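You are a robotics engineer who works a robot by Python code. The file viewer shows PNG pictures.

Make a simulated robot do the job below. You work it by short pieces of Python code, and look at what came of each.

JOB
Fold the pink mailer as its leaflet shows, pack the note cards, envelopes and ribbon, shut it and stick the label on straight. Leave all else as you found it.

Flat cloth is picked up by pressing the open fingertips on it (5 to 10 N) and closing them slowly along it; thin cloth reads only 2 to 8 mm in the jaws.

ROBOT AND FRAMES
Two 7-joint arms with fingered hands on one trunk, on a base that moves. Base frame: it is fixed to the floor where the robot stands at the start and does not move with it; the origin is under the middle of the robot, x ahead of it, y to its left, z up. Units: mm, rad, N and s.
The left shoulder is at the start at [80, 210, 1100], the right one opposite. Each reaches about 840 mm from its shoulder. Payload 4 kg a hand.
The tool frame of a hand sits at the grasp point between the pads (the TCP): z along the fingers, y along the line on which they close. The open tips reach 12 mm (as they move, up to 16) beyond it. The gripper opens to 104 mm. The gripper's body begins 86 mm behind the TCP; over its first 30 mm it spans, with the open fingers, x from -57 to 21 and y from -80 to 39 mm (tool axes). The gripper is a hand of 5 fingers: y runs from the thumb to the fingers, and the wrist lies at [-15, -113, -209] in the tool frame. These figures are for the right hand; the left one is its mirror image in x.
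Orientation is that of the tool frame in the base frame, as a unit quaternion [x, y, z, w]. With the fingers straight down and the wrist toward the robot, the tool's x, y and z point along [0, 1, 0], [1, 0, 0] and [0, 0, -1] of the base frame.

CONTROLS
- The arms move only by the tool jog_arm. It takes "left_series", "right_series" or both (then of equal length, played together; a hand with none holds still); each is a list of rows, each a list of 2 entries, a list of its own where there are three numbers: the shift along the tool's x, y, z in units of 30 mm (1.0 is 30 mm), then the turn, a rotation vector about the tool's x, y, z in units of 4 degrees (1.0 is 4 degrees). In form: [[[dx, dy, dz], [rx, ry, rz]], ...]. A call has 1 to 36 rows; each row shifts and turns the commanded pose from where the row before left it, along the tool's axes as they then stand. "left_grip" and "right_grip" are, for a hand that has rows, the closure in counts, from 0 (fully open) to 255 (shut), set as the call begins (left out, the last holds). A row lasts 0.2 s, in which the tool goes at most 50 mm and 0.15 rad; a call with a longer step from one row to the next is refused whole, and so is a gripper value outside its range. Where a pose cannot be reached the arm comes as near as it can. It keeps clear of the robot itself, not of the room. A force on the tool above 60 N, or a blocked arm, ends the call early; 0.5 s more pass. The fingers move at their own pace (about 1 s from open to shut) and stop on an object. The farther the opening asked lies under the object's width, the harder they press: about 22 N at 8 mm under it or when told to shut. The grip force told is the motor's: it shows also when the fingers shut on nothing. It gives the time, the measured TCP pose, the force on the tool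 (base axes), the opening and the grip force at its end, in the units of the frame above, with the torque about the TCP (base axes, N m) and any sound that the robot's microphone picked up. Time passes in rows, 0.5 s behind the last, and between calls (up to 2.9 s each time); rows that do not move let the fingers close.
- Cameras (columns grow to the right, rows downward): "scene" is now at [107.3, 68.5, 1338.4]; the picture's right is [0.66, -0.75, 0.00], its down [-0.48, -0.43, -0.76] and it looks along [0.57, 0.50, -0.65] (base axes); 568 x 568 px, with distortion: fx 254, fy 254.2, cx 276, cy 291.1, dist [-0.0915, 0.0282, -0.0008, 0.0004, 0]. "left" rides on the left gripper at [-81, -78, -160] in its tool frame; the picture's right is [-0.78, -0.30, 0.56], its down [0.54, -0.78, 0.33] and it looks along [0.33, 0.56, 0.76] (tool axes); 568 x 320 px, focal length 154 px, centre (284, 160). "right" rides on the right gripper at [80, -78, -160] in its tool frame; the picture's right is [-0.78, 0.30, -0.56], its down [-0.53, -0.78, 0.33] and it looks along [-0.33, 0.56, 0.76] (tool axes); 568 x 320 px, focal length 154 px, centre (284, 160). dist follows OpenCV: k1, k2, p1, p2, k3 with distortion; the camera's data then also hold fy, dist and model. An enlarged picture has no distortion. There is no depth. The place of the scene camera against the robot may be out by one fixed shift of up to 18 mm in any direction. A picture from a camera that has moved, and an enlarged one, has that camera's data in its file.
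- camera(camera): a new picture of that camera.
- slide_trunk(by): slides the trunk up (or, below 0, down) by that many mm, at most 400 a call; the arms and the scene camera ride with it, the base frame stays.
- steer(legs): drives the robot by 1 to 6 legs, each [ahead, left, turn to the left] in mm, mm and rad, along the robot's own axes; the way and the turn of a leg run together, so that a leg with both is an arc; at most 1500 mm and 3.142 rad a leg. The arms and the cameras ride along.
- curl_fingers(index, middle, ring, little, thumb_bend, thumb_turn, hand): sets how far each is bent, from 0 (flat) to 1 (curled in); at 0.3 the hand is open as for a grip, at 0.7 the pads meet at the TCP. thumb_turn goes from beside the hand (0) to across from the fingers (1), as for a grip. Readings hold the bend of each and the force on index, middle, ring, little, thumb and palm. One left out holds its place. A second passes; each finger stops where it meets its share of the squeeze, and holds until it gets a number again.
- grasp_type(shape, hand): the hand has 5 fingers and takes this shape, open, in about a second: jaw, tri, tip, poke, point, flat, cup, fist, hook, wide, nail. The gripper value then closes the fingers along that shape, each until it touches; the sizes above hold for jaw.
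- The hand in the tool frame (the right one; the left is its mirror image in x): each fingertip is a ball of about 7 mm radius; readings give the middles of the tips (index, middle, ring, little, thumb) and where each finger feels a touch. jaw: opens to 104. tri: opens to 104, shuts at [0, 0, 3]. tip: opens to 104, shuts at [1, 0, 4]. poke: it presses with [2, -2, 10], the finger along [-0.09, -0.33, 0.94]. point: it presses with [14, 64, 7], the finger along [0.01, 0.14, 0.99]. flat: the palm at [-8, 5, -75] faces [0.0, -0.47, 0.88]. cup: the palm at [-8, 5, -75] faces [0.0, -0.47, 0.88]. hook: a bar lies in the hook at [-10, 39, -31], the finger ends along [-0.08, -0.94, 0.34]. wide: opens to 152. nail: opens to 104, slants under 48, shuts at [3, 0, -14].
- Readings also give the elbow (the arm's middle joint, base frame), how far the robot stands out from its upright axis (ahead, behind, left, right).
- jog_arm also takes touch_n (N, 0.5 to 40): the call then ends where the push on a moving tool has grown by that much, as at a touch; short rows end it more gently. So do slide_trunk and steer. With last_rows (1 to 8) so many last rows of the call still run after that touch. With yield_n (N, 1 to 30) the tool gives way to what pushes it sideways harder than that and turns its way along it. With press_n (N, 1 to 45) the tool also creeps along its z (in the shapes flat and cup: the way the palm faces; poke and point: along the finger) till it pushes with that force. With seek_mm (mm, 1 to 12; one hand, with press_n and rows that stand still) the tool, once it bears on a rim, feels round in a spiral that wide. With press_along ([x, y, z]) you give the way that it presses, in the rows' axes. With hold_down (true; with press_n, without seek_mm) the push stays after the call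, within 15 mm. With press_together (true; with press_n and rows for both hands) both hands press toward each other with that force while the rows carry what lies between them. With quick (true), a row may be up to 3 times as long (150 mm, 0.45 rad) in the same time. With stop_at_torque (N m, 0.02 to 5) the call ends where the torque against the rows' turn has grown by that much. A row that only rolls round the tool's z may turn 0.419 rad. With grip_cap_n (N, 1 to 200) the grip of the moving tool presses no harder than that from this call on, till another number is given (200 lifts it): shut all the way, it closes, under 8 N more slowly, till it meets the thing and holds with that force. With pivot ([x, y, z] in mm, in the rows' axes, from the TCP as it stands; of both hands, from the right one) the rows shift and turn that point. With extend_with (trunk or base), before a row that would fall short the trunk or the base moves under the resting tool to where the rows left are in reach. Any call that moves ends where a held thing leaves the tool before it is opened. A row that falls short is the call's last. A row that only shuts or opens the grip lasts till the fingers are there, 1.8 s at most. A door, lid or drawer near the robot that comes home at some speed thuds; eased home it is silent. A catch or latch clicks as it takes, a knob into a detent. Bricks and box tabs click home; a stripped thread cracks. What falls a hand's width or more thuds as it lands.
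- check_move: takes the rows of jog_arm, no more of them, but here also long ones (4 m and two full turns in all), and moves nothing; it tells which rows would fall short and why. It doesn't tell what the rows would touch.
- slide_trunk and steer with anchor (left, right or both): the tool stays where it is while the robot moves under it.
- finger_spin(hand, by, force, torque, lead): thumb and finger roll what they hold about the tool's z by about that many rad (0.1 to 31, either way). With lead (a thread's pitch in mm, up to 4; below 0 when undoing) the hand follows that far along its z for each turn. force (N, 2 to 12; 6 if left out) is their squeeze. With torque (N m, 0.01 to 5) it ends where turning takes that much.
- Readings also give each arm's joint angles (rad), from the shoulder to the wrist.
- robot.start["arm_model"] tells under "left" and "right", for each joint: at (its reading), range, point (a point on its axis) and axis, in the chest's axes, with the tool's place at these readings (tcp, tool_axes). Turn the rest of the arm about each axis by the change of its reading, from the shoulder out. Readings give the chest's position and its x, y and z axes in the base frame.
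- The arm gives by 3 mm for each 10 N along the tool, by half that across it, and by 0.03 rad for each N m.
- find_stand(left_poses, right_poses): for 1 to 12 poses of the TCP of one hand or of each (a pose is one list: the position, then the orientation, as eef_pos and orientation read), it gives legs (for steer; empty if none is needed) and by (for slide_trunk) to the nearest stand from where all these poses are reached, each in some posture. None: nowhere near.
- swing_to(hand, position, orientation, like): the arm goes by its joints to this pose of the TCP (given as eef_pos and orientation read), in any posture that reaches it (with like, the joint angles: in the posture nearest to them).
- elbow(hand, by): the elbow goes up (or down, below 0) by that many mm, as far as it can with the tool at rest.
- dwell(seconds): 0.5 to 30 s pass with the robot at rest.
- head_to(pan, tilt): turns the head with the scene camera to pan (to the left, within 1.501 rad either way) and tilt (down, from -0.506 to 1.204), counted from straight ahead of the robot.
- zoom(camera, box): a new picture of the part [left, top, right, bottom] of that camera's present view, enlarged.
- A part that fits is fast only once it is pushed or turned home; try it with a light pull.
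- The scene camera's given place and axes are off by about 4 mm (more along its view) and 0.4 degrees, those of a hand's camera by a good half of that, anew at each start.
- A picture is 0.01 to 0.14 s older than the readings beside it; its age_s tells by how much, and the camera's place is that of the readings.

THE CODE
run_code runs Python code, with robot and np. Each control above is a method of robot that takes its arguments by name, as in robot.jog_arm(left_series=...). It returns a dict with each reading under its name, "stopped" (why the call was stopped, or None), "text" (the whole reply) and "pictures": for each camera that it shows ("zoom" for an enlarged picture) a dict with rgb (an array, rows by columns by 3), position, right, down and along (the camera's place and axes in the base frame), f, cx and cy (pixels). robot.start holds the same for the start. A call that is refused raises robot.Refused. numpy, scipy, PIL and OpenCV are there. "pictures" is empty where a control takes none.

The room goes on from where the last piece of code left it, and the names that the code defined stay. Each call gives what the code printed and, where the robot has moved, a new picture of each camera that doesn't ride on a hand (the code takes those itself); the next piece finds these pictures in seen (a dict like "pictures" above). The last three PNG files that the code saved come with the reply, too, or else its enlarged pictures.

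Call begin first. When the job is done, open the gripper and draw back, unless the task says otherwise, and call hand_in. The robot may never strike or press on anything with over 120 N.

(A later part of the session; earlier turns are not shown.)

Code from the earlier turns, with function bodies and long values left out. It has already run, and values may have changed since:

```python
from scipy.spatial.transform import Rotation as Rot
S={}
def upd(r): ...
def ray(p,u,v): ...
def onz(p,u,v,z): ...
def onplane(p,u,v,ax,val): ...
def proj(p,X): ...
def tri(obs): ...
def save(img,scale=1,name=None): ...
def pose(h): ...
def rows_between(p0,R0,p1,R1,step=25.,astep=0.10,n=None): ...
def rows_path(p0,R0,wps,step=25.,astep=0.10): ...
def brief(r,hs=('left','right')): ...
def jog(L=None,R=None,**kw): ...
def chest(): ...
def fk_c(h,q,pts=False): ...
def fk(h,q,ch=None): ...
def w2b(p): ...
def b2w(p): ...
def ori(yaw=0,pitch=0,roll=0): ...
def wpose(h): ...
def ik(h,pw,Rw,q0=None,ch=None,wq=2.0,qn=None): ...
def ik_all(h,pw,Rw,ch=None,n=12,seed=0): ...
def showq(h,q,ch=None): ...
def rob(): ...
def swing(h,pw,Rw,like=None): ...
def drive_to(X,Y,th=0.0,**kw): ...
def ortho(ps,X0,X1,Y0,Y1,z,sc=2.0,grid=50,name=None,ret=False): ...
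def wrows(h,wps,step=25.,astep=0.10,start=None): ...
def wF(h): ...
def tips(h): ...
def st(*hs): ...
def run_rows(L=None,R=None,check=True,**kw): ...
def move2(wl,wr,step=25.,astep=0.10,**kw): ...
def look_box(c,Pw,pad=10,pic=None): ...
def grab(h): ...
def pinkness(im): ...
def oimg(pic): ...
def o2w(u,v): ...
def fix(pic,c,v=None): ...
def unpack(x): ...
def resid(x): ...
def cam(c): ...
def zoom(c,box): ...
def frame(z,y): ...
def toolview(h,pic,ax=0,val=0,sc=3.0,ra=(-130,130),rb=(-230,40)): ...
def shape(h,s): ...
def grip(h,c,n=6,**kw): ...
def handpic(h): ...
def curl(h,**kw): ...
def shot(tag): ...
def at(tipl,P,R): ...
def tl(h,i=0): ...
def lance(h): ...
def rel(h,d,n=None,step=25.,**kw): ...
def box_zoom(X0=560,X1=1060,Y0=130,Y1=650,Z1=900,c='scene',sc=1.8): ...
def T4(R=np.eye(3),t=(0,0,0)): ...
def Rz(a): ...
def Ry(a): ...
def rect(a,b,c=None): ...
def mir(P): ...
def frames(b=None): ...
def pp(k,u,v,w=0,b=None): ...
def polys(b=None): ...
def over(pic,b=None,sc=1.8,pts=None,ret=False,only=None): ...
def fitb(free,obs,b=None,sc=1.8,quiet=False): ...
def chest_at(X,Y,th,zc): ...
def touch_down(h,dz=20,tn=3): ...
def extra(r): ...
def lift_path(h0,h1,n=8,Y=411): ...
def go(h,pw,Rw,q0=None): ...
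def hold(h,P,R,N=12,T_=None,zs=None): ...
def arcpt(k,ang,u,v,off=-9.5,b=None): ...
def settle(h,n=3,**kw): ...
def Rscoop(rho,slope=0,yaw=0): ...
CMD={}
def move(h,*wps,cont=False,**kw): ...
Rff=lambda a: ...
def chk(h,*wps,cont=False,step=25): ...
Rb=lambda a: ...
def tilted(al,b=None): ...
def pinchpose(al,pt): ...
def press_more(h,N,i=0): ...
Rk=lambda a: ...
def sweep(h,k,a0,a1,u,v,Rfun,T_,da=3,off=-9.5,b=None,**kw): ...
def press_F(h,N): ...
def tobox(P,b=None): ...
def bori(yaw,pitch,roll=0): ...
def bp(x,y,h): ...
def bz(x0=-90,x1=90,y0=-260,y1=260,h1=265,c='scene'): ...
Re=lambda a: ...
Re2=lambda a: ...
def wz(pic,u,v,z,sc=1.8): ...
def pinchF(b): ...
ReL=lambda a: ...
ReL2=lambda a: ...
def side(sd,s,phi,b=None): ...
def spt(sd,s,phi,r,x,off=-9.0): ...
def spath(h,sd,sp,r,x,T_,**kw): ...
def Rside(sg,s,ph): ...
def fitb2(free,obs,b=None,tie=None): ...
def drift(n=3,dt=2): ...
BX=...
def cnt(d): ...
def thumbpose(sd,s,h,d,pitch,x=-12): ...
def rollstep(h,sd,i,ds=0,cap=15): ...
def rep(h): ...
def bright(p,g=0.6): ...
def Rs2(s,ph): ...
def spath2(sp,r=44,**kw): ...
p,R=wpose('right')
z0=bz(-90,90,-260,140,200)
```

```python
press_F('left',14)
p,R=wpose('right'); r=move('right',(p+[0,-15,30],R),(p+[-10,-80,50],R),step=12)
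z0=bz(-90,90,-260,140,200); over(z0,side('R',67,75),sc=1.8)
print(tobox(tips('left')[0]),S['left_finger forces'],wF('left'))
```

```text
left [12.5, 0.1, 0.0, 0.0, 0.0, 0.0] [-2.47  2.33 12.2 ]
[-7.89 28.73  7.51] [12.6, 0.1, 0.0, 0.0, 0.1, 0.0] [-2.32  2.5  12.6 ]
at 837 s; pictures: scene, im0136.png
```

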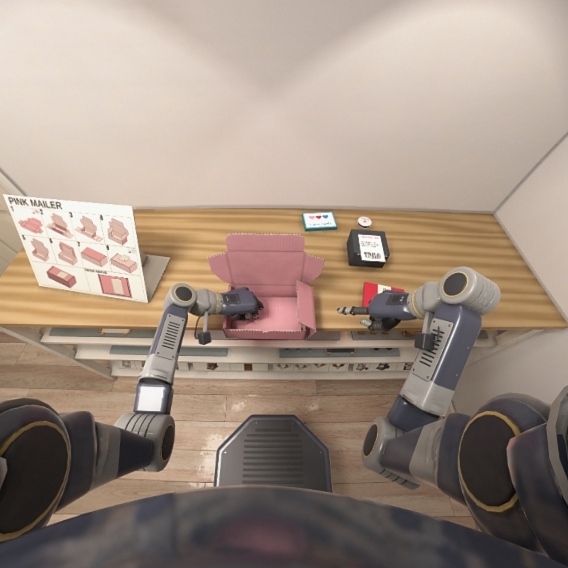

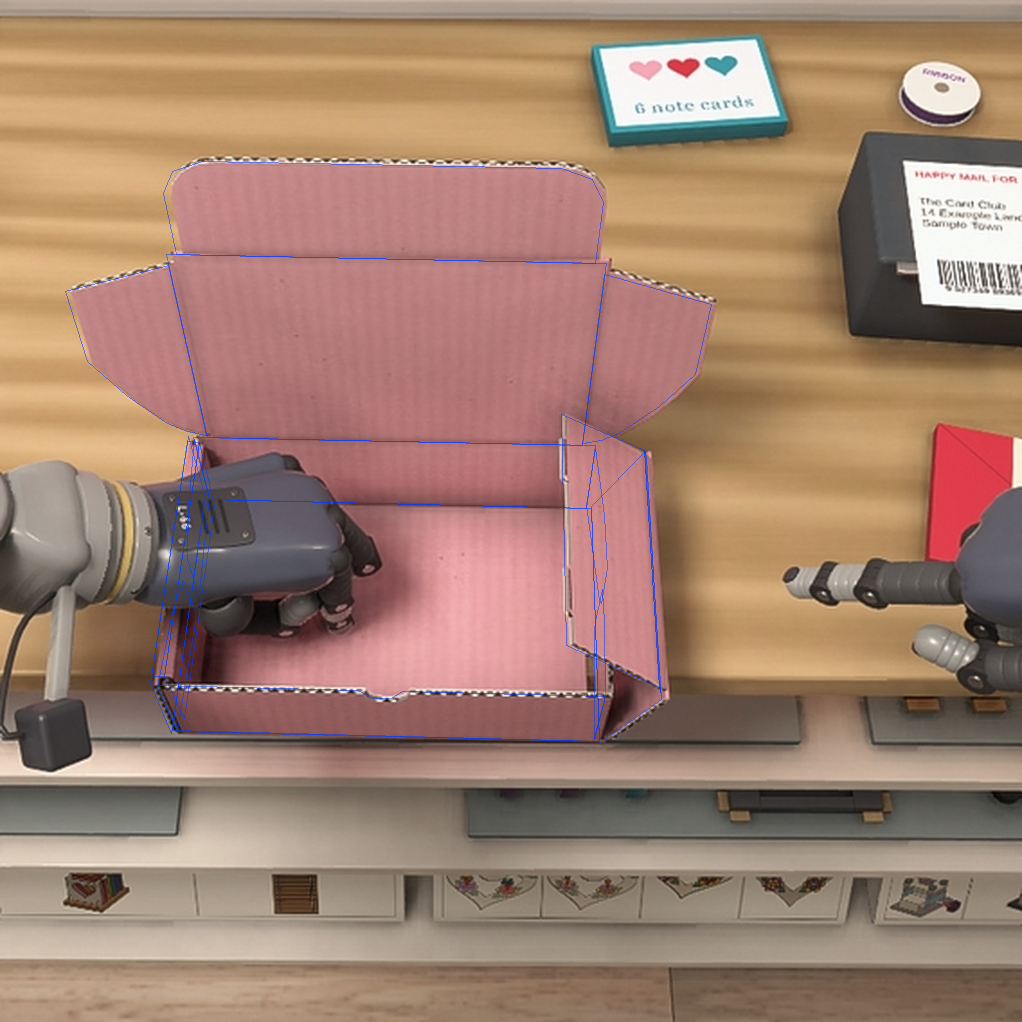

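```python
BX['y']-=1.5; BX['sR']=66; BX['tR']=BX['iR']=38
shape('right','jaw'); grip('right',0,n=3)
q=np.array([0.4,0.3,-0.3,1.3,1.1,-1.5,-1.8])
for a in [(-75,80,119,48,-60),(-50,55,119,50),(-32,32,119,50),(-8.4,32,119,55),(-8.4,28,47,9),(-8.4,12,20,5)]:
    p,R=thumbpose('R',*a); q,e,er=ik('right',p,R,q,wq=1.0); print(a,e.round(1),end=' '); showq('right',q.round(2))
st()
```

```text
(-75, 80, 119, 48, -60) 0.0 right [ 0.57  0.27 -0.19  1.2   1.48 -1.93 -1.72] elbow [ 302.   84. 1016.] wrist [ 581.  -29. 1005.]
(-50, 55, 119, 50) 0.0 right [ 0.45  0.41 -0.2   0.91  1.53 -1.81 -1.84] elbow [ 343.   72. 1028.] wrist [627.  -9. 971.]
(-32, 32, 119, 50) 0.0 right [ 0.4   0.41 -0.2   0.83  1.53 -1.76 -1.92] elbow [ 345.   77. 1028.] wrist [627.  10. 948.]
(-8.4, 32, 119, 55) 0.0 right [ 0.34  0.42 -0.18  0.76  1.61 -1.76 -1.96] elbow [ 350.   82. 1029.] wrist [629.  26. 932.]
(-8.4, 28, 47, 9) 0.0 right [ 0.28  0.34 -0.34  1.26  0.91 -1.53 -1.51] elbow [ 330.   91. 1022.] wrist [ 629.  107. 1045.]
(-8.4, 12, 20, 5) 0.0 right [ 0.3   0.34 -0.37  1.23  0.85 -1.51 -1.52] elbow [ 330.   89. 1022.] wrist [ 629.  106. 1035.]
 left: p=[628.1 381.8 831.3] z=[ 0.1  -0.31 -0.95] y=[ 0.28 -0.9   0.32] F=[-0.2  0.8 11.1] w=0.0 q=[ 0.23  0.19 -0.25  1.25  1.03 -1.24 -1.52] ff=[10.6, 0.1, 0.0, 0.1, 0.0, 0.1]
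 right: p=[528.9  71.5 953.1] z=[-0.11 -0.15 -0.98] y=[ 0.58  0.79 -0.19] F=[-0.6  0.5 -0.2] w=96.9 q=[ 0.41  0.14  0.05  1.97  0.48 -1.97 -1.17] ff=[0.1, 0.0, 0.0, 0.1, 0.1, 0.0]
at 839 s; pictures: scene
```

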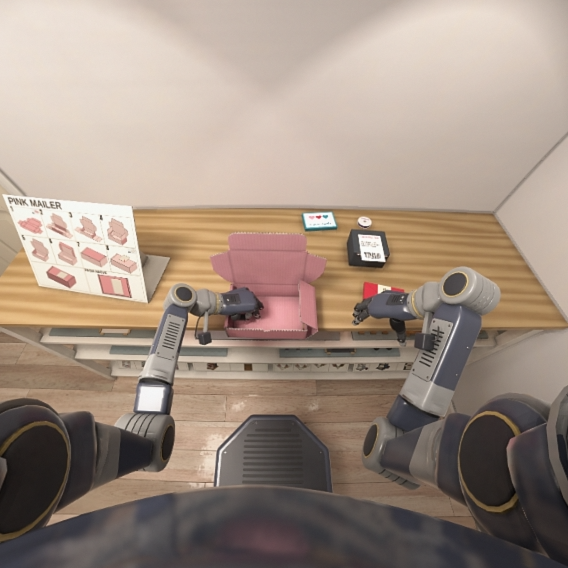

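```python
r=move('right',thumbpose('R',-100,85,119,48,-60),step=20,astep=0.08); rep('right')
r=move('right',thumbpose('R',-75,70,119,48,-30),thumbpose('R',-50,55,119,50),thumbpose('R',-34,32,119,50),step=10,astep=0.05,cont=True); rep('right')
z0=bz(-90,90,-260,140,200); over(z0,sc=1.8)
print(tobox(tips('left')[0]),S['left_finger forces'],wF('left'))
```

```text
thumb [ -59.1 -212.1   87.5] idx [ -65.2 -132.5  173.9] [0.1, 0.1, 0.0, 0.1, 0.0, 0.0] [ 0.6 -0.4  0.2] w 96.9
thumb [ -12.7 -146.8   34.3] idx [-19.2 -70.4 123.4] [0.0, 0.0, 0.0, 0.0, 0.1, 0.0] [-0.  -0.4  0.6] w 96.9
[-8.52 31.67  5.89] [12.4, 0.1, 0.1, 0.1, 0.1, 0.0] [-2.85  2.85 12.6 ]
at 848 s; pictures: scene, im0137.png
```

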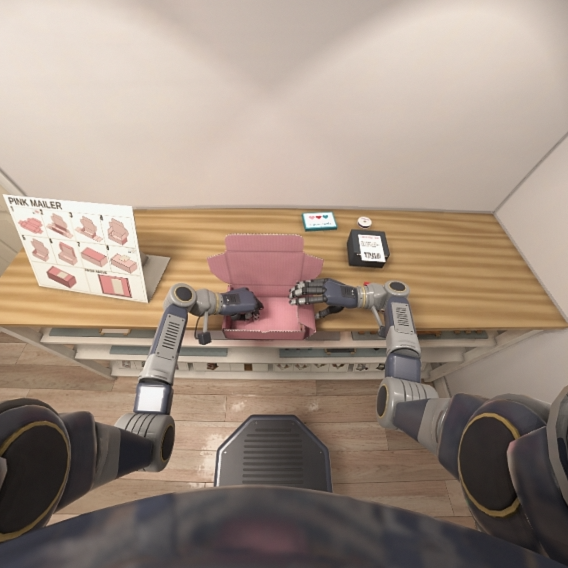

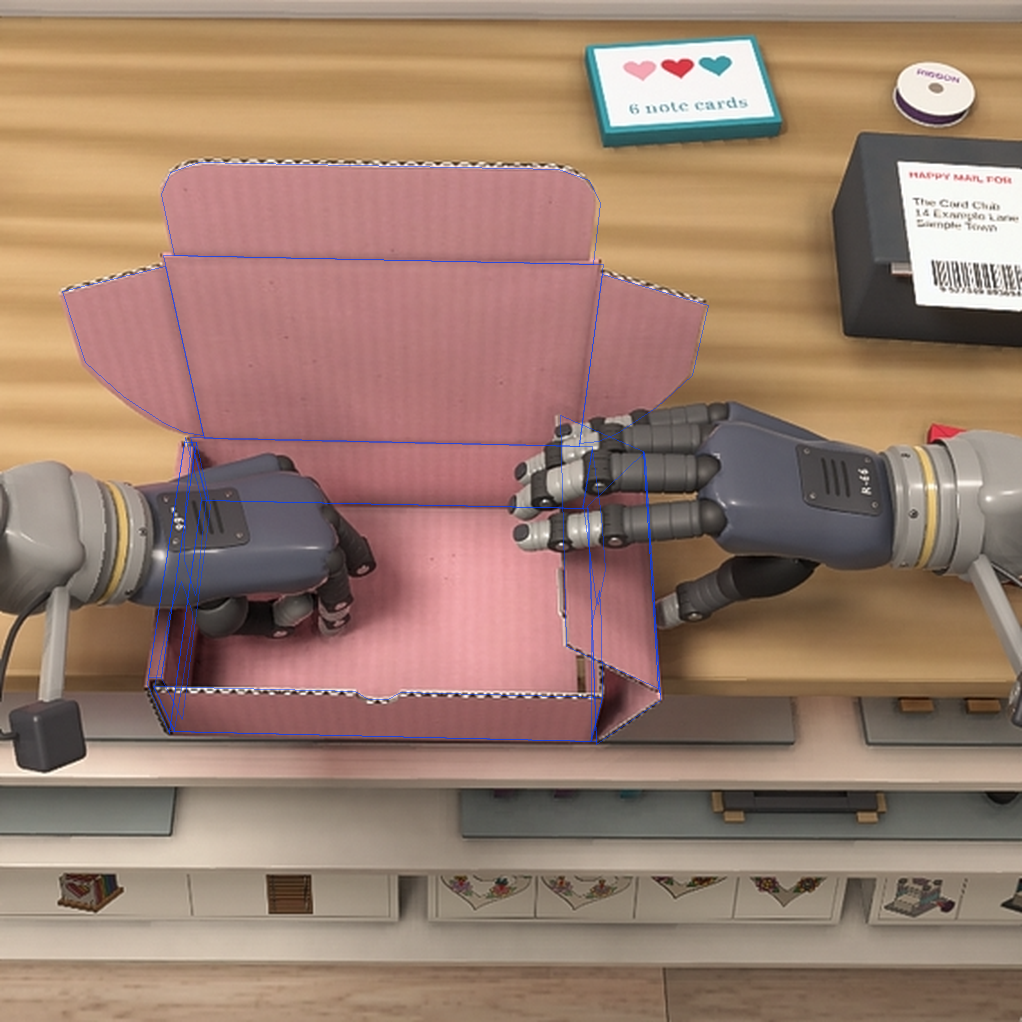

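```python
r=move('right',thumbpose('R',-8.4,32,119,52),step=5,astep=0.04,cont=True); rep('right')
for i in range(0,4): rollstep('right','R',i,ds=1.5)
z0=bz(-90,90,-260,140,200); over(z0,side('R',90,100),sc=1.8)
zl=look_box('left',[bp(x,y,h) for x in(-75,75) for y in(-125,-40) for h in(0,80)],3); save(bright(zl,0.8),1.5)
print(tobox(tips('left')[0]),S['left_finger forces'],wF('left'))
```

```text
thumb [ -10.8 -123.6   33.5] idx [-16.5 -48.4 125.6] [0.0, 0.0, 0.1, 0.0, 1.7, 0.1] [-0.8 -1.3  1.3] w 101.8
0 119 thumb [ -12. -121.   35.] mid [ -2. -50. 130.] ff [0.1, 0.0, 0.0, 0.0, 1.6, 0.1] F [-0.4 -2.1 -0.3] 
1 106 thumb [ -13. -122.   33.] mid [ -2. -57. 120.] ff [0.1, 0.1, 0.0, 0.1, 1.8, 0.0] F [ 0.2 -1.2 -1. ] 
2 94 thumb [ -13. -120.   33.] mid [ -2. -65. 111.] ff [0.1, 0.0, 0.0, 0.0, 2.6, 0.1] F [ 0.2 -3.3 -1.6] 
3 83 thumb [ -13. -120.   32.] mid [ -3. -68.  98.] ff [0.0, 0.0, 0.0, 0.0, 2.9, 0.1] F [-0.3 -2.8 -0.6] 
[-8.64 32.3   6.15] [12.5, 0.0, 0.0, 0.1, 0.0, 0.0] [-3.11  4.17 12.5 ]
at 855 s; pictures: scene, im0138.png, im0139.png
```

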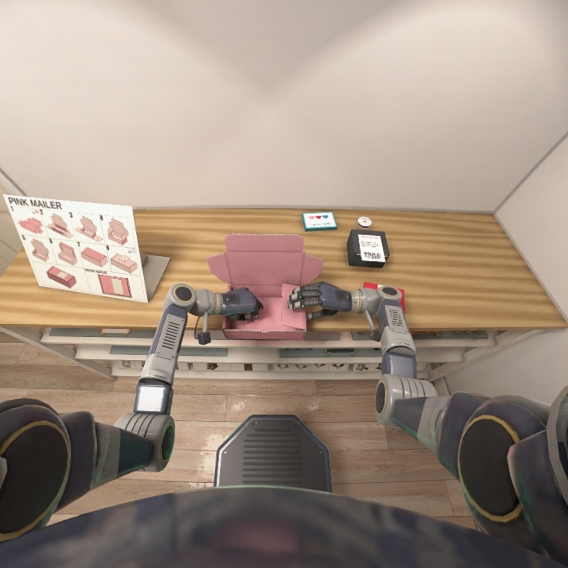

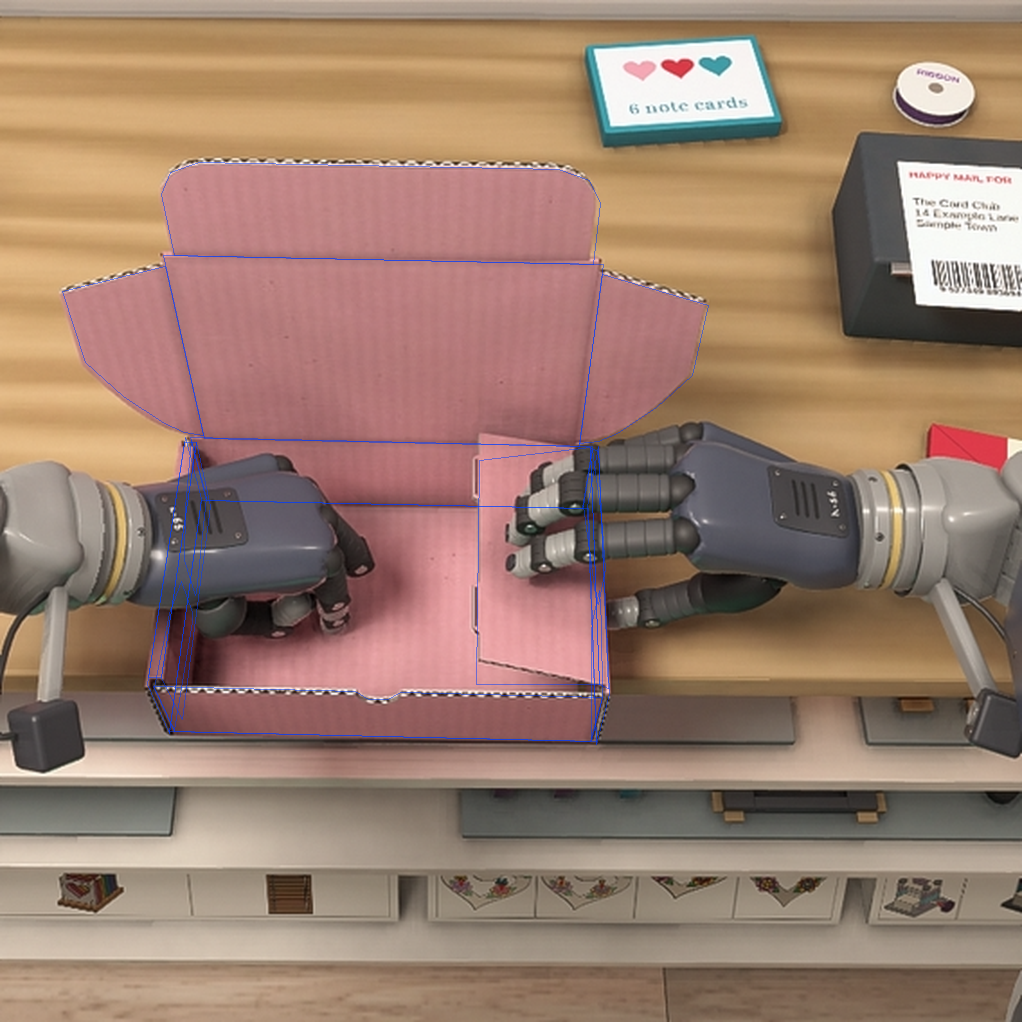

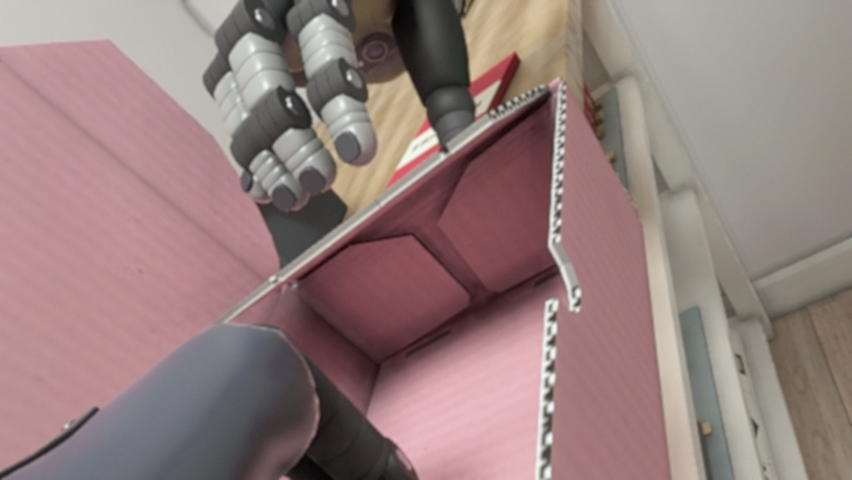

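```python
for i in range(4,10): rollstep('right','R',i,ds=1.5)
z0=bz(-90,90,-260,140,200); over(z0,side('R',90,155),sc=1.8)
zl=look_box('left',[bp(x,y,h) for x in(-75,75) for y in(-125,-60) for h in(0,70)],3); save(bright(zl,0.8),1.5)
print(tobox(tips('left')[0]),S['left_finger forces'],wF('left'))
```

```text
4 79 thumb [ -11. -121.   30.] mid [ -1. -63.  87.] ff [0.0, 0.2, 0.0, 0.0, 1.9, 0.0] F [ 0.1 -1.5  1.8] 
5 75 thumb [ -13. -120.   32.] mid [ -1. -62.  77.] ff [0.3, 0.1, 0.1, 0.0, 3.4, 0.0] F [ 0.2 -3.8  0.8] 
6 68 thumb [ -11. -121.   31.] mid [ -0. -63.  63.] ff [0.4, 0.6, 0.0, 0.1, 3.0, 0.0] F [ 1.1 -2.6  1.2] 
7 61 thumb [ -10. -121.   31.] mid [  1. -64.  55.] ff [0.9, 0.3, 0.3, 0.0, 3.0, 0.0] F [-0.7 -2.6  3.3] 
8 54 thumb [ -12. -119.   32.] mid [ -2. -69.  45.] ff [1.4, 1.0, 0.6, 0.1, 3.9, 0.0] F [ 0.3 -0.9  5. ] 
9 47 thumb [ -13. -120.   33.] mid [ -2. -72.  39.] ff [1.8, 1.0, 0.6, 0.0, 2.5, 0.0] F [1.6 0.2 1.4] 
[-9.12 30.91  7.13] [13.4, 0.0, 0.1, 0.0, 0.1, 0.1] [ 1.58 -5.2  13.4 ]
at 863 s; pictures: scene, im0140.png, im0141.png
```

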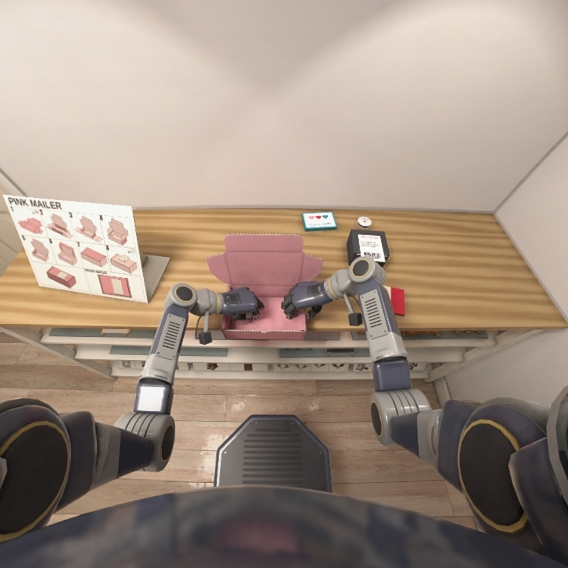

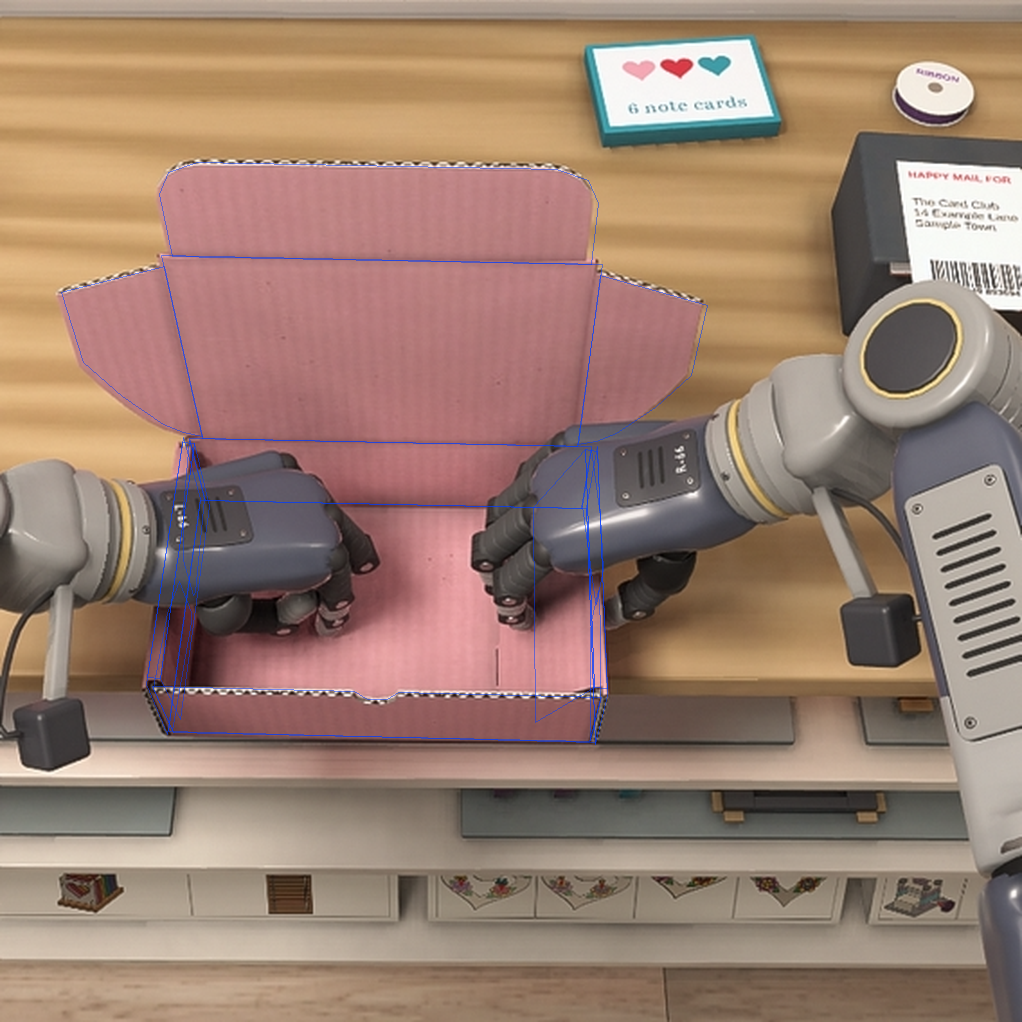

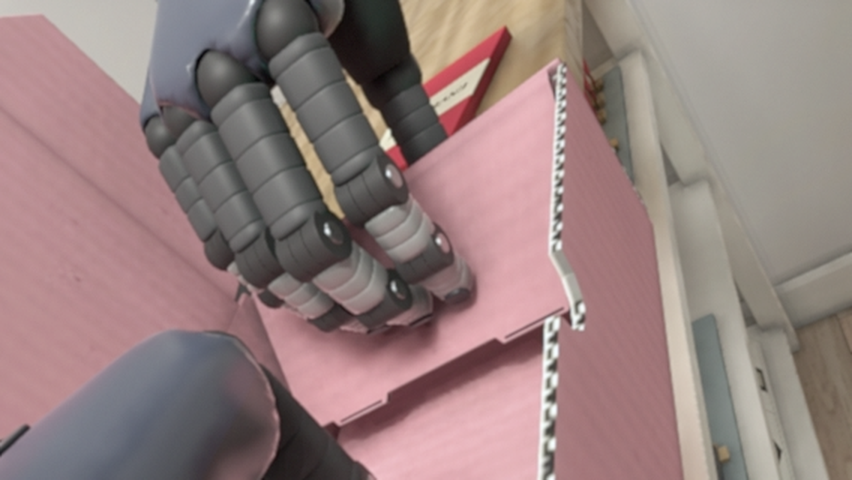

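```python
r=move('right',thumbpose('R',-7.5,12,47,5),step=3,astep=0.03,cont=True); rep('right')
for d in (40,33,27):
    r=move('right',thumbpose('R',-7.5,12,d,5),step=1.5,cont=True,right_grip=cnt(d),grip_cap_n=200); rep('right')
zl=look_box('left',[bp(x,y,h) for x in(-75,75) for y in(-125,-60) for h in(0,70)],3); save(bright(zl,0.8),1.5)
z0=bz(-90,90,-260,140,200); over(z0,side('R',90,170),sc=1.8)
```

```text
thumb [ -13.5 -119.2   14.7] idx [-19.7 -72.6  17.5] [1.1, 0.8, 0.2, 0.0, 1.0, 0.0] [-0.6  0.3  2.2] w 31.4
thumb [ -12.5 -119.    14.2] idx [-18.9 -80.6  15. ] [2.8, 1.8, 0.1, 0.0, 5.8, 0.0] [ 0.4 -0.2  0.9] w 25.0
thumb [ -10.8 -120.1   14.5] idx [-16.7 -85.2  15.6] [7.5, 4.1, 1.0, 0.0, 12.1, 0.0] [ 0.7 -0.5  1.1] w 22.3
thumb [ -11.6 -122.9   16.2] idx [-17.9 -88.6  17.2] [12.3, 6.1, 1.2, 0.1, 17.5, 0.0] [1.4 2.2 3.1] w 20.4
at 868 s; pictures: scene, im0142.png, im0143.png
```

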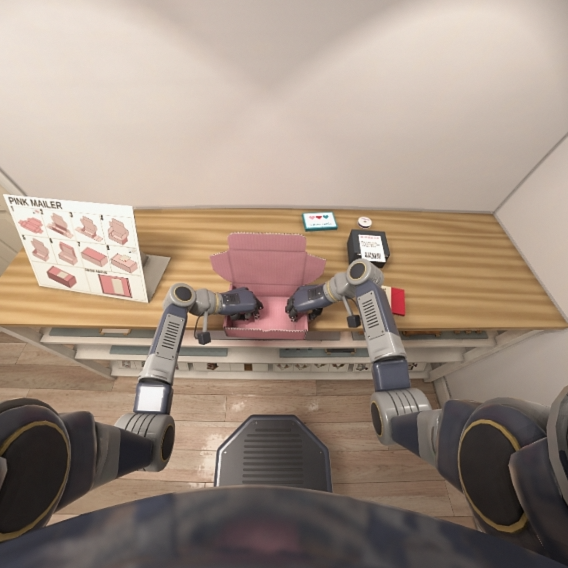

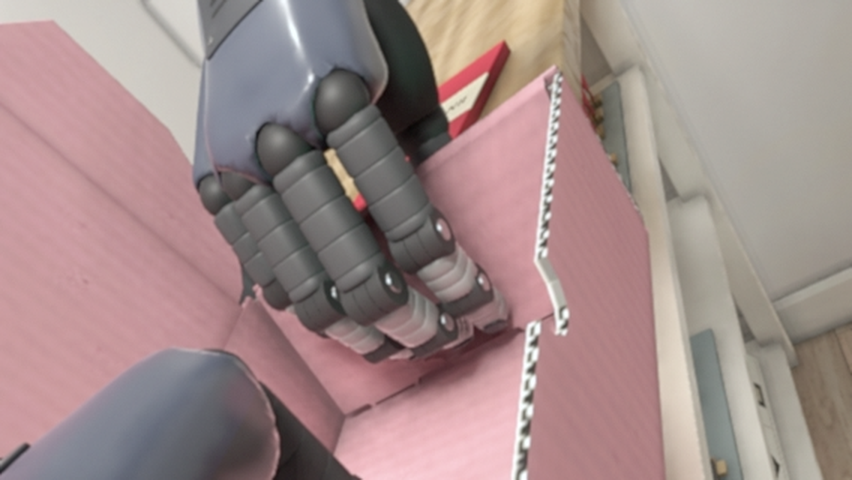

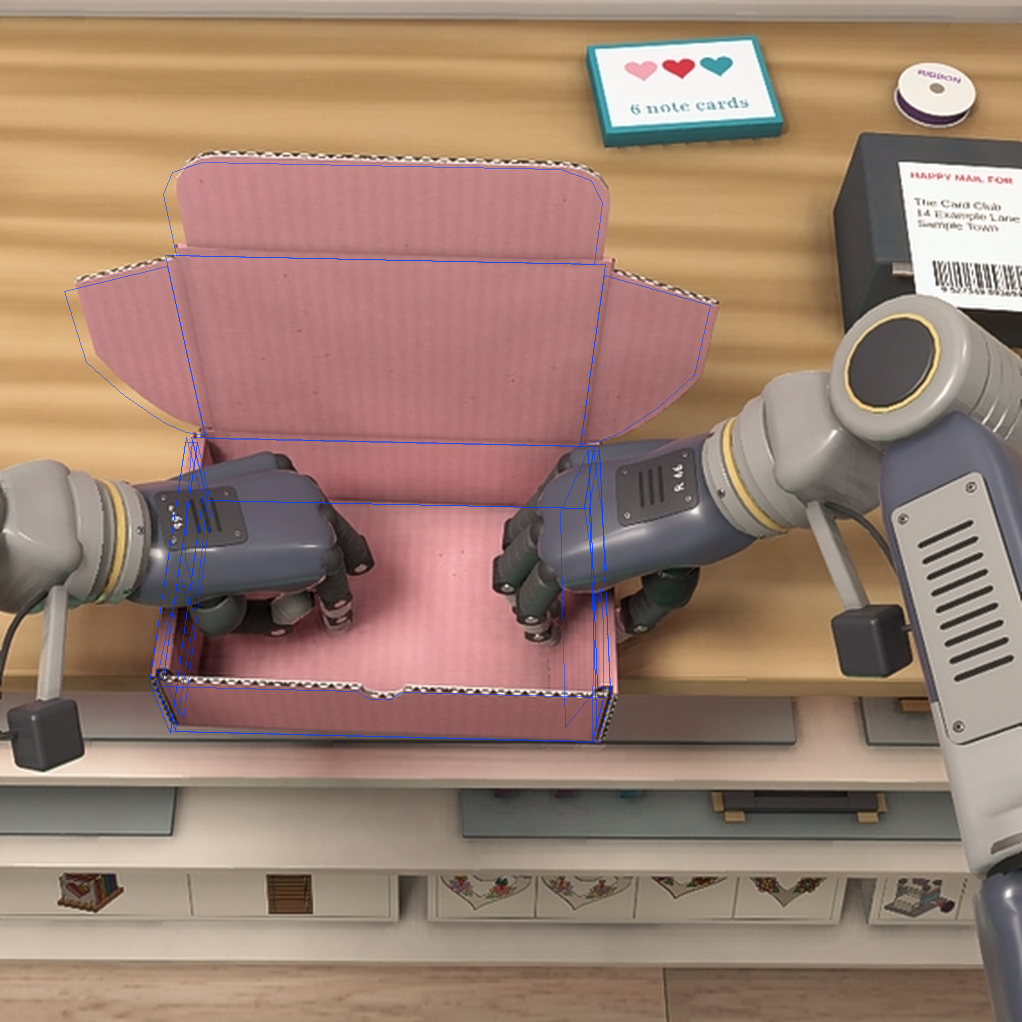

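```python
r=grip('right',255,n=4,grip_cap_n=200); rep('right')
p,R=CMD['right']; print(tobox(p))
for dy,pt in [(-3,8),(-6,11),(-8,13)]:
    r=move('right',(p+Rot.from_euler('z',BX['yaw'],degrees=True).apply([0,dy,0]),bori(90,pt)),step=1.5,astep=0.02,cont=True); rep('right')
    if S['right_gripper_width']<11: break
zl=look_box('left',[bp(x,y,h) for x in(-75,75) for y in(-125,-60) for h in(0,70)],3); save(bright(zl,0.8),1.5)
z0=bz(-90,90,-260,140,200); over(z0,side('R',90,170),sc=1.8)
```

```text
thumb [ -12.  -122.6   17.2] idx [-17.8 -88.8  17.2] [12.6, 6.2, 1.3, 0.3, 17.2, 0.0] [1.5 1.7 3.3] w 20.4
[ -12.   -107.81   16.17]
thumb [ -13.5 -122.1   14.5] idx [-17.6 -91.8  16.8] [11.2, 5.8, 1.3, 1.3, 16.5, 0.0] [0.8 2.4 2.4] w 17.9
thumb [ -13.  -122.4   15. ] idx [-18.6 -95.3  18.3] [11.4, 5.0, 2.0, 1.8, 15.5, 0.0] [0.9 4.6 1.1] w 18.1
thumb [ -12.5 -121.9   13.6] idx [-18.9 -99.3  16.6] [10.5, 5.8, 1.2, 1.6, 14.3, 0.1] [1.3 5.1 0.7] w 17.1
at 873 s; pictures: scene, im0144.png, im0145.png
```

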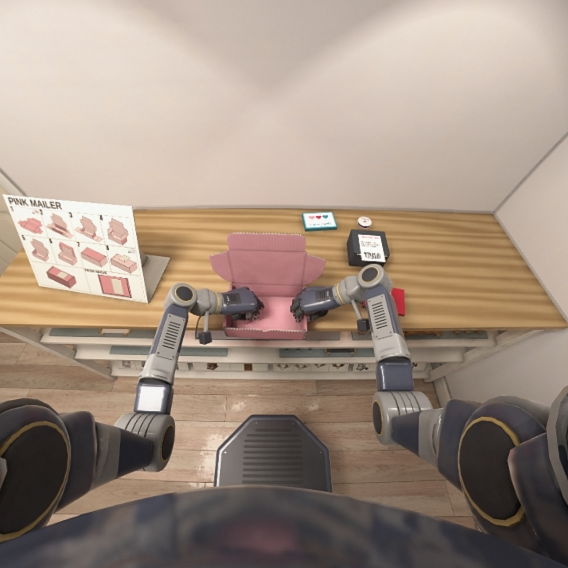

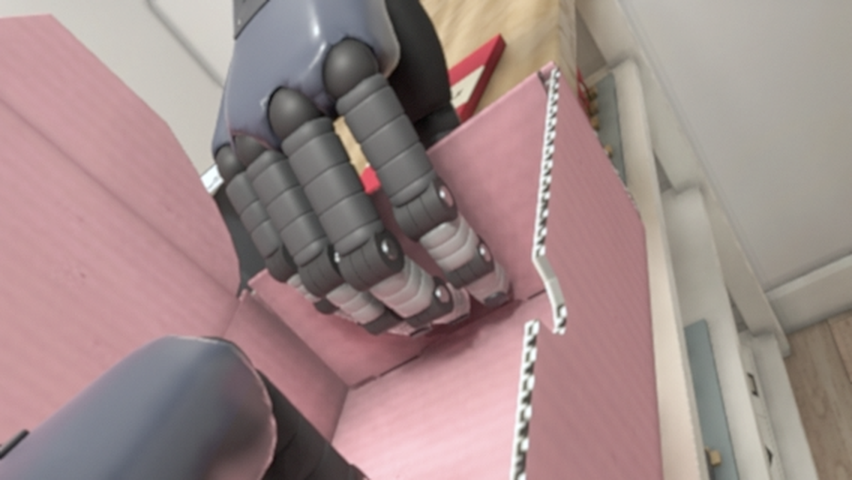

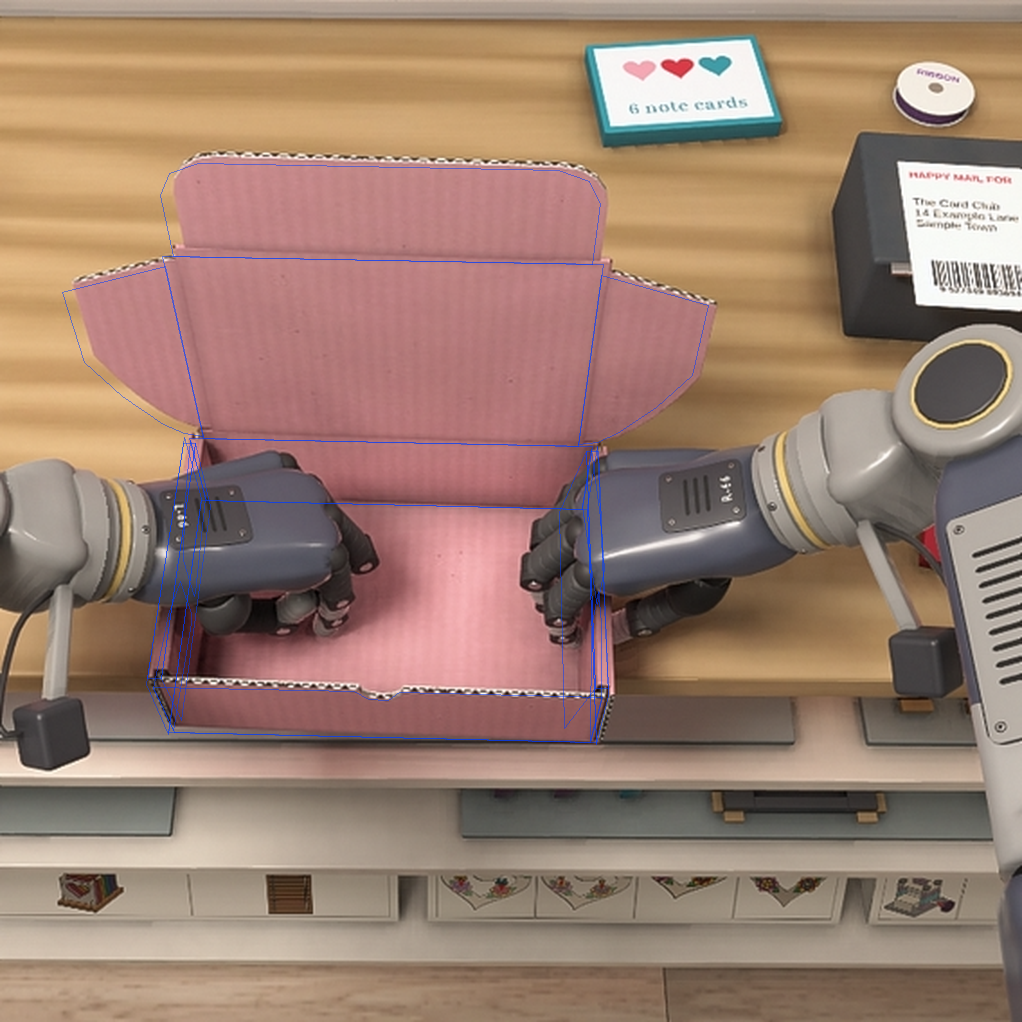

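```python
for dy,pt in [(-10,15),(-11.5,17)]:
    r=move('right',(p+Rot.from_euler('z',BX['yaw'],degrees=True).apply([0,dy,0]),bori(90,pt)),step=1.5,astep=0.02,cont=True); rep('right')
    t=tips('right')
    if abs(tobox(t[4])[1]-tobox(t[0])[1])<19.5: break
zl=look_box('left',[bp(x,y,h) for x in(15,75) for y in(-115,-95) for h in(0,20)],3); save(bright(zl,0.6),1.5)
z2=look_box('scene',[bp(x,y,h) for x in(-75,-10) for y in(-90,-125) for h in(0,68)],2); save(bright(z2),1.5)
```

```text
thumb [ -11.9 -121.3   12.1] idx [ -20.1 -103.4   15.8] [11.3, 4.8, 1.1, 2.6, 14.3, 0.1] [ 1.1  5.2 -0.7] w 12.4
at 874 s; pictures: scene, im0146.png, im0147.png
```

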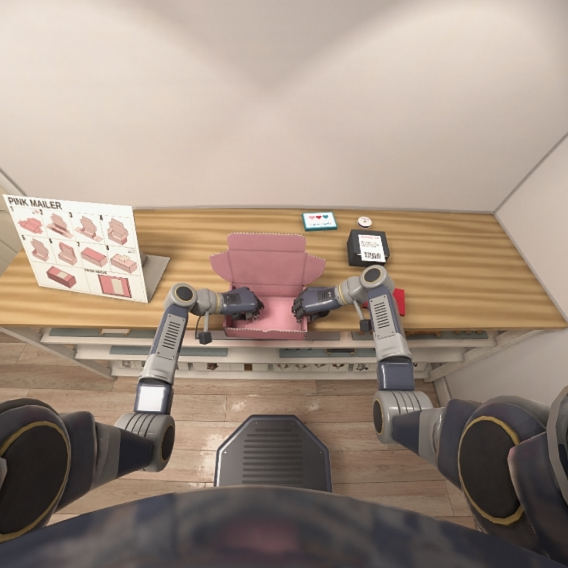

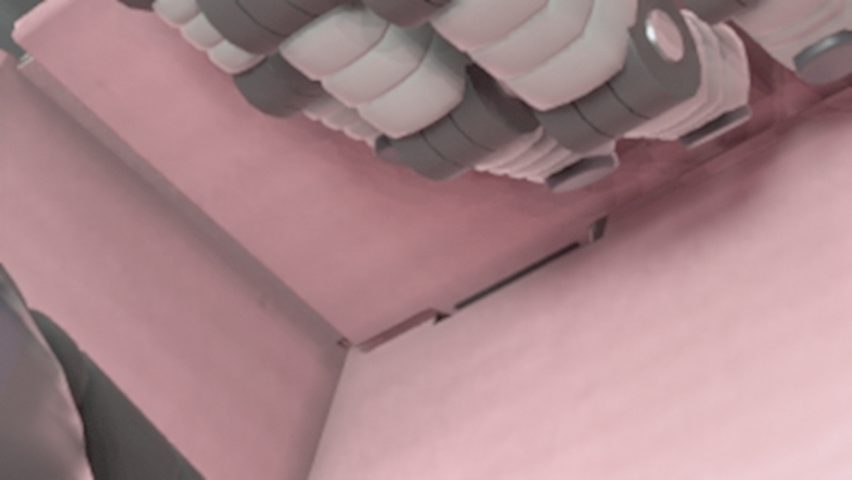

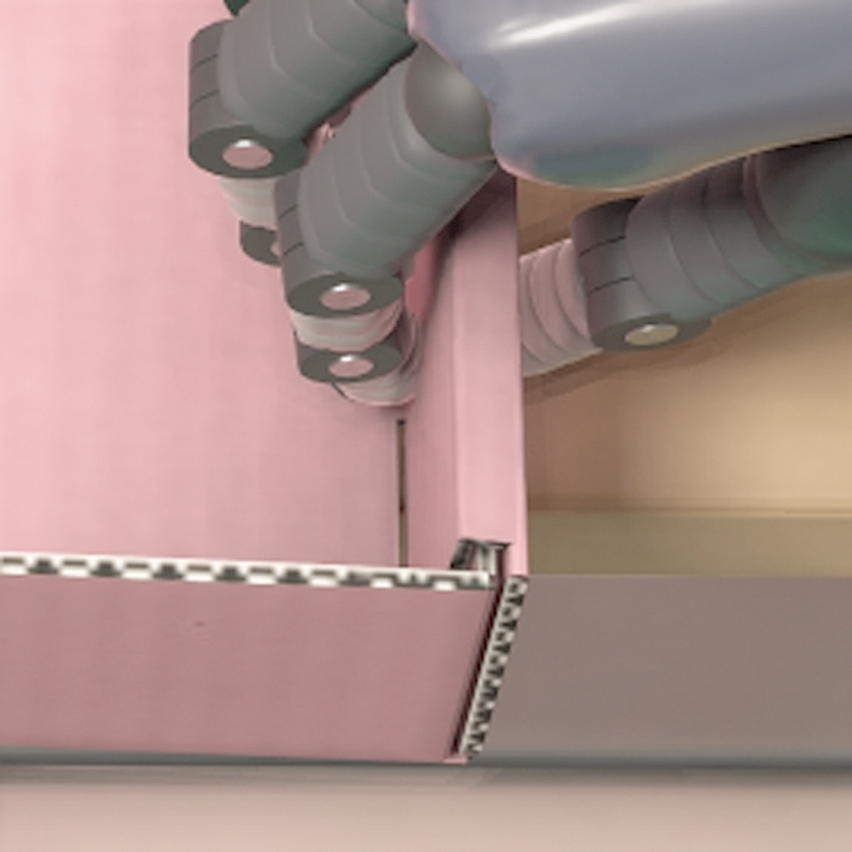

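```python
p1,R1=CMD['right']
r=move('right',(p1+[0,2,-3.5],bori(90,11)),step=1,astep=0.02,cont=True); rep('right')
r=move('right',(p1+[0,2,-1],bori(90,11)),step=1,cont=True); rep('right')
r=grip('right',cnt(36)); rep('right')
zl=look_box('left',[bp(x,y,h) for x in(15,75) for y in(-115,-95) for h in(0,20)],3); save(bright(zl,0.6),1.5)
z2=look_box('scene',[bp(x,y,h) for x in(-75,-10) for y in(-90,-125) for h in(0,68)],2); save(bright(z2),1.5)
```

```text
thumb [ -13.2 -122.6   13.4] idx [ -17.1 -103.3   14.7] [10.5, 5.4, 1.3, 1.2, 15.5, 0.1] [0.2 3.1 3.8] w 11.8
thumb [ -13.2 -122.6   13.6] idx [ -17.1 -103.3   14.9] [10.5, 5.4, 1.3, 1.3, 14.9, 0.0] [1.  3.6 1.6] w 11.8
  >> heard: click, click
thumb [ -11.8 -132.6   10.6] idx [-18.2 -96.8  15.1] [0.0, 0.0, 0.1, 0.1, 0.0, 0.1] [-0.  -0.4 -0.1] w 21.1
at 879 s; pictures: scene, im0148.png, im0149.png
```

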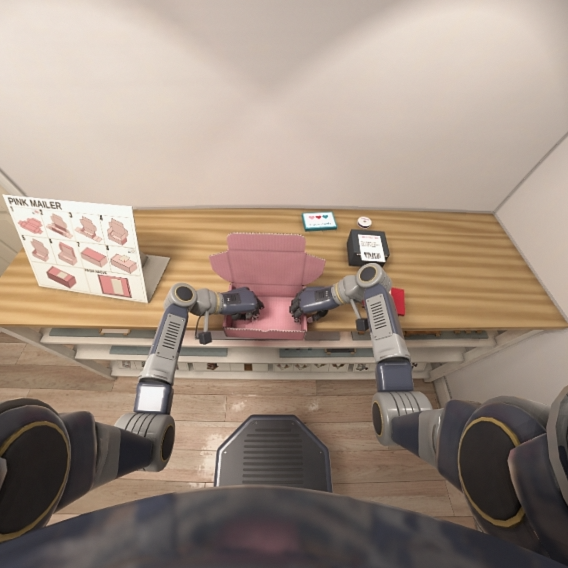

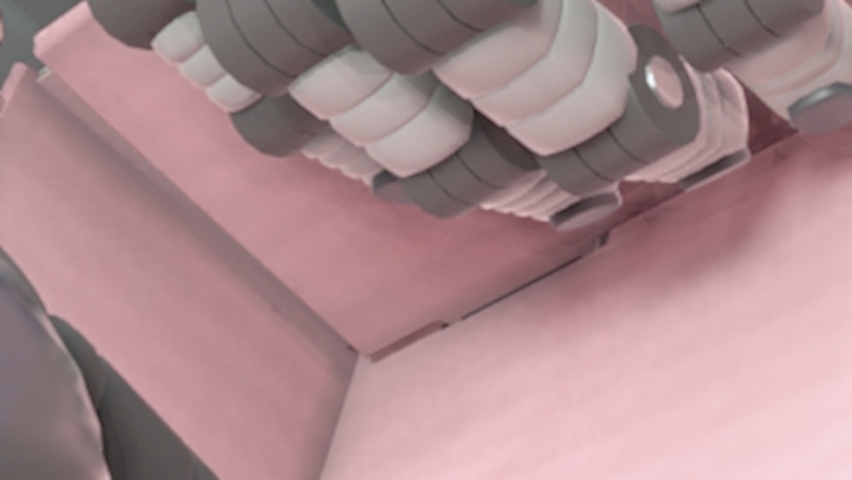

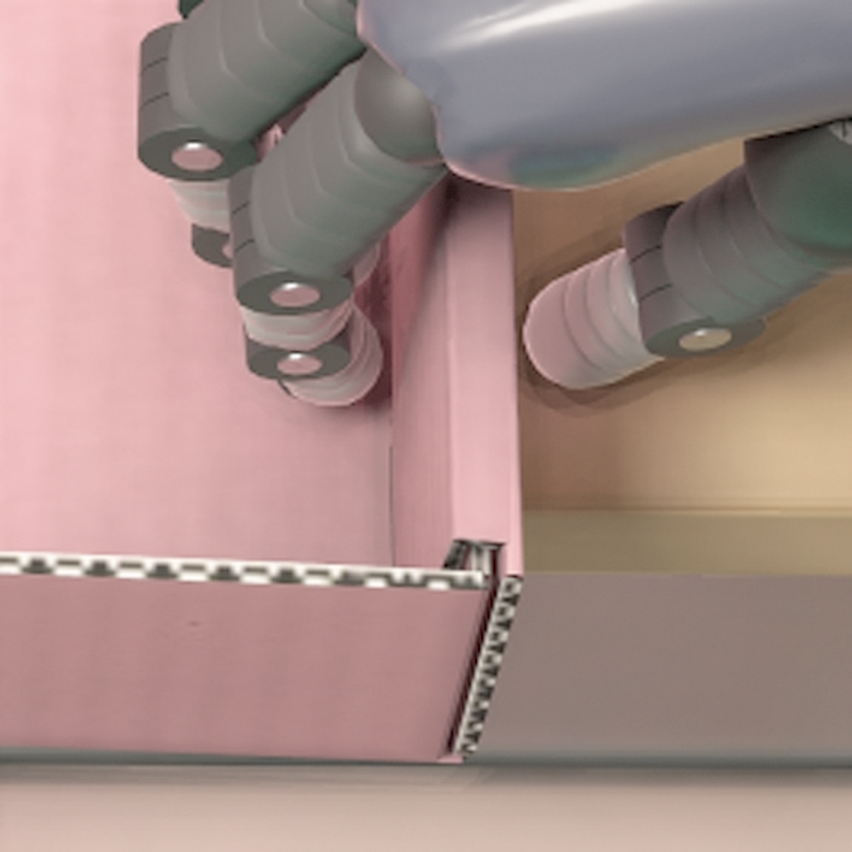

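```python
r=grip('right',cnt(50),n=4)
r=rel('right',[0,0,80],step=15)
r=rel('left',[0,0,12],n=4); r=rel('left',[0,0,85],step=20)
BX['sR']=BX['tR']=BX['iR']=90; BX['bR']=BX['fR']=BX['bL']=BX['fL']=90
r=move('right',(np.array([520,40,980.]),ori(45,30)),step=25)
r=move('left',(np.array([500,520,980.]),ori(-45,30)),step=25)
st()
z0=bz(-90,90,-160,160,270); over(z0,sc=1.8)
zf=zoom('scene',[0,180,160,310]); save(zf,1.8)
```

```text
left: p=[499.5 519.5 982.2] z=[ 0.35 -0.35 -0.87] y=[ 0.61 -0.61  0.5 ] F=[-0.5 -0.8 -0.3] w=0.0 q=[ 0.61 -0.34  0.19  2.08  1.24 -1.64 -1.41] ff=[0.1, 0.0, 0.1, 0.0, 0.1, 0.0]
 right: p=[518.9  40.  978.1] z=[ 0.35  0.35 -0.87] y=[0.61 0.61 0.5 ] F=[ 0.1 -0.  -0.2] w=33.9 q=[ 0.84  0.01  0.23  1.8   1.23 -1.92 -1.44] ff=[0.1, 0.0, 0.0, 0.1, 0.0, 0.0]
at 889 s; pictures: scene, im0150.png, im0151.png
```

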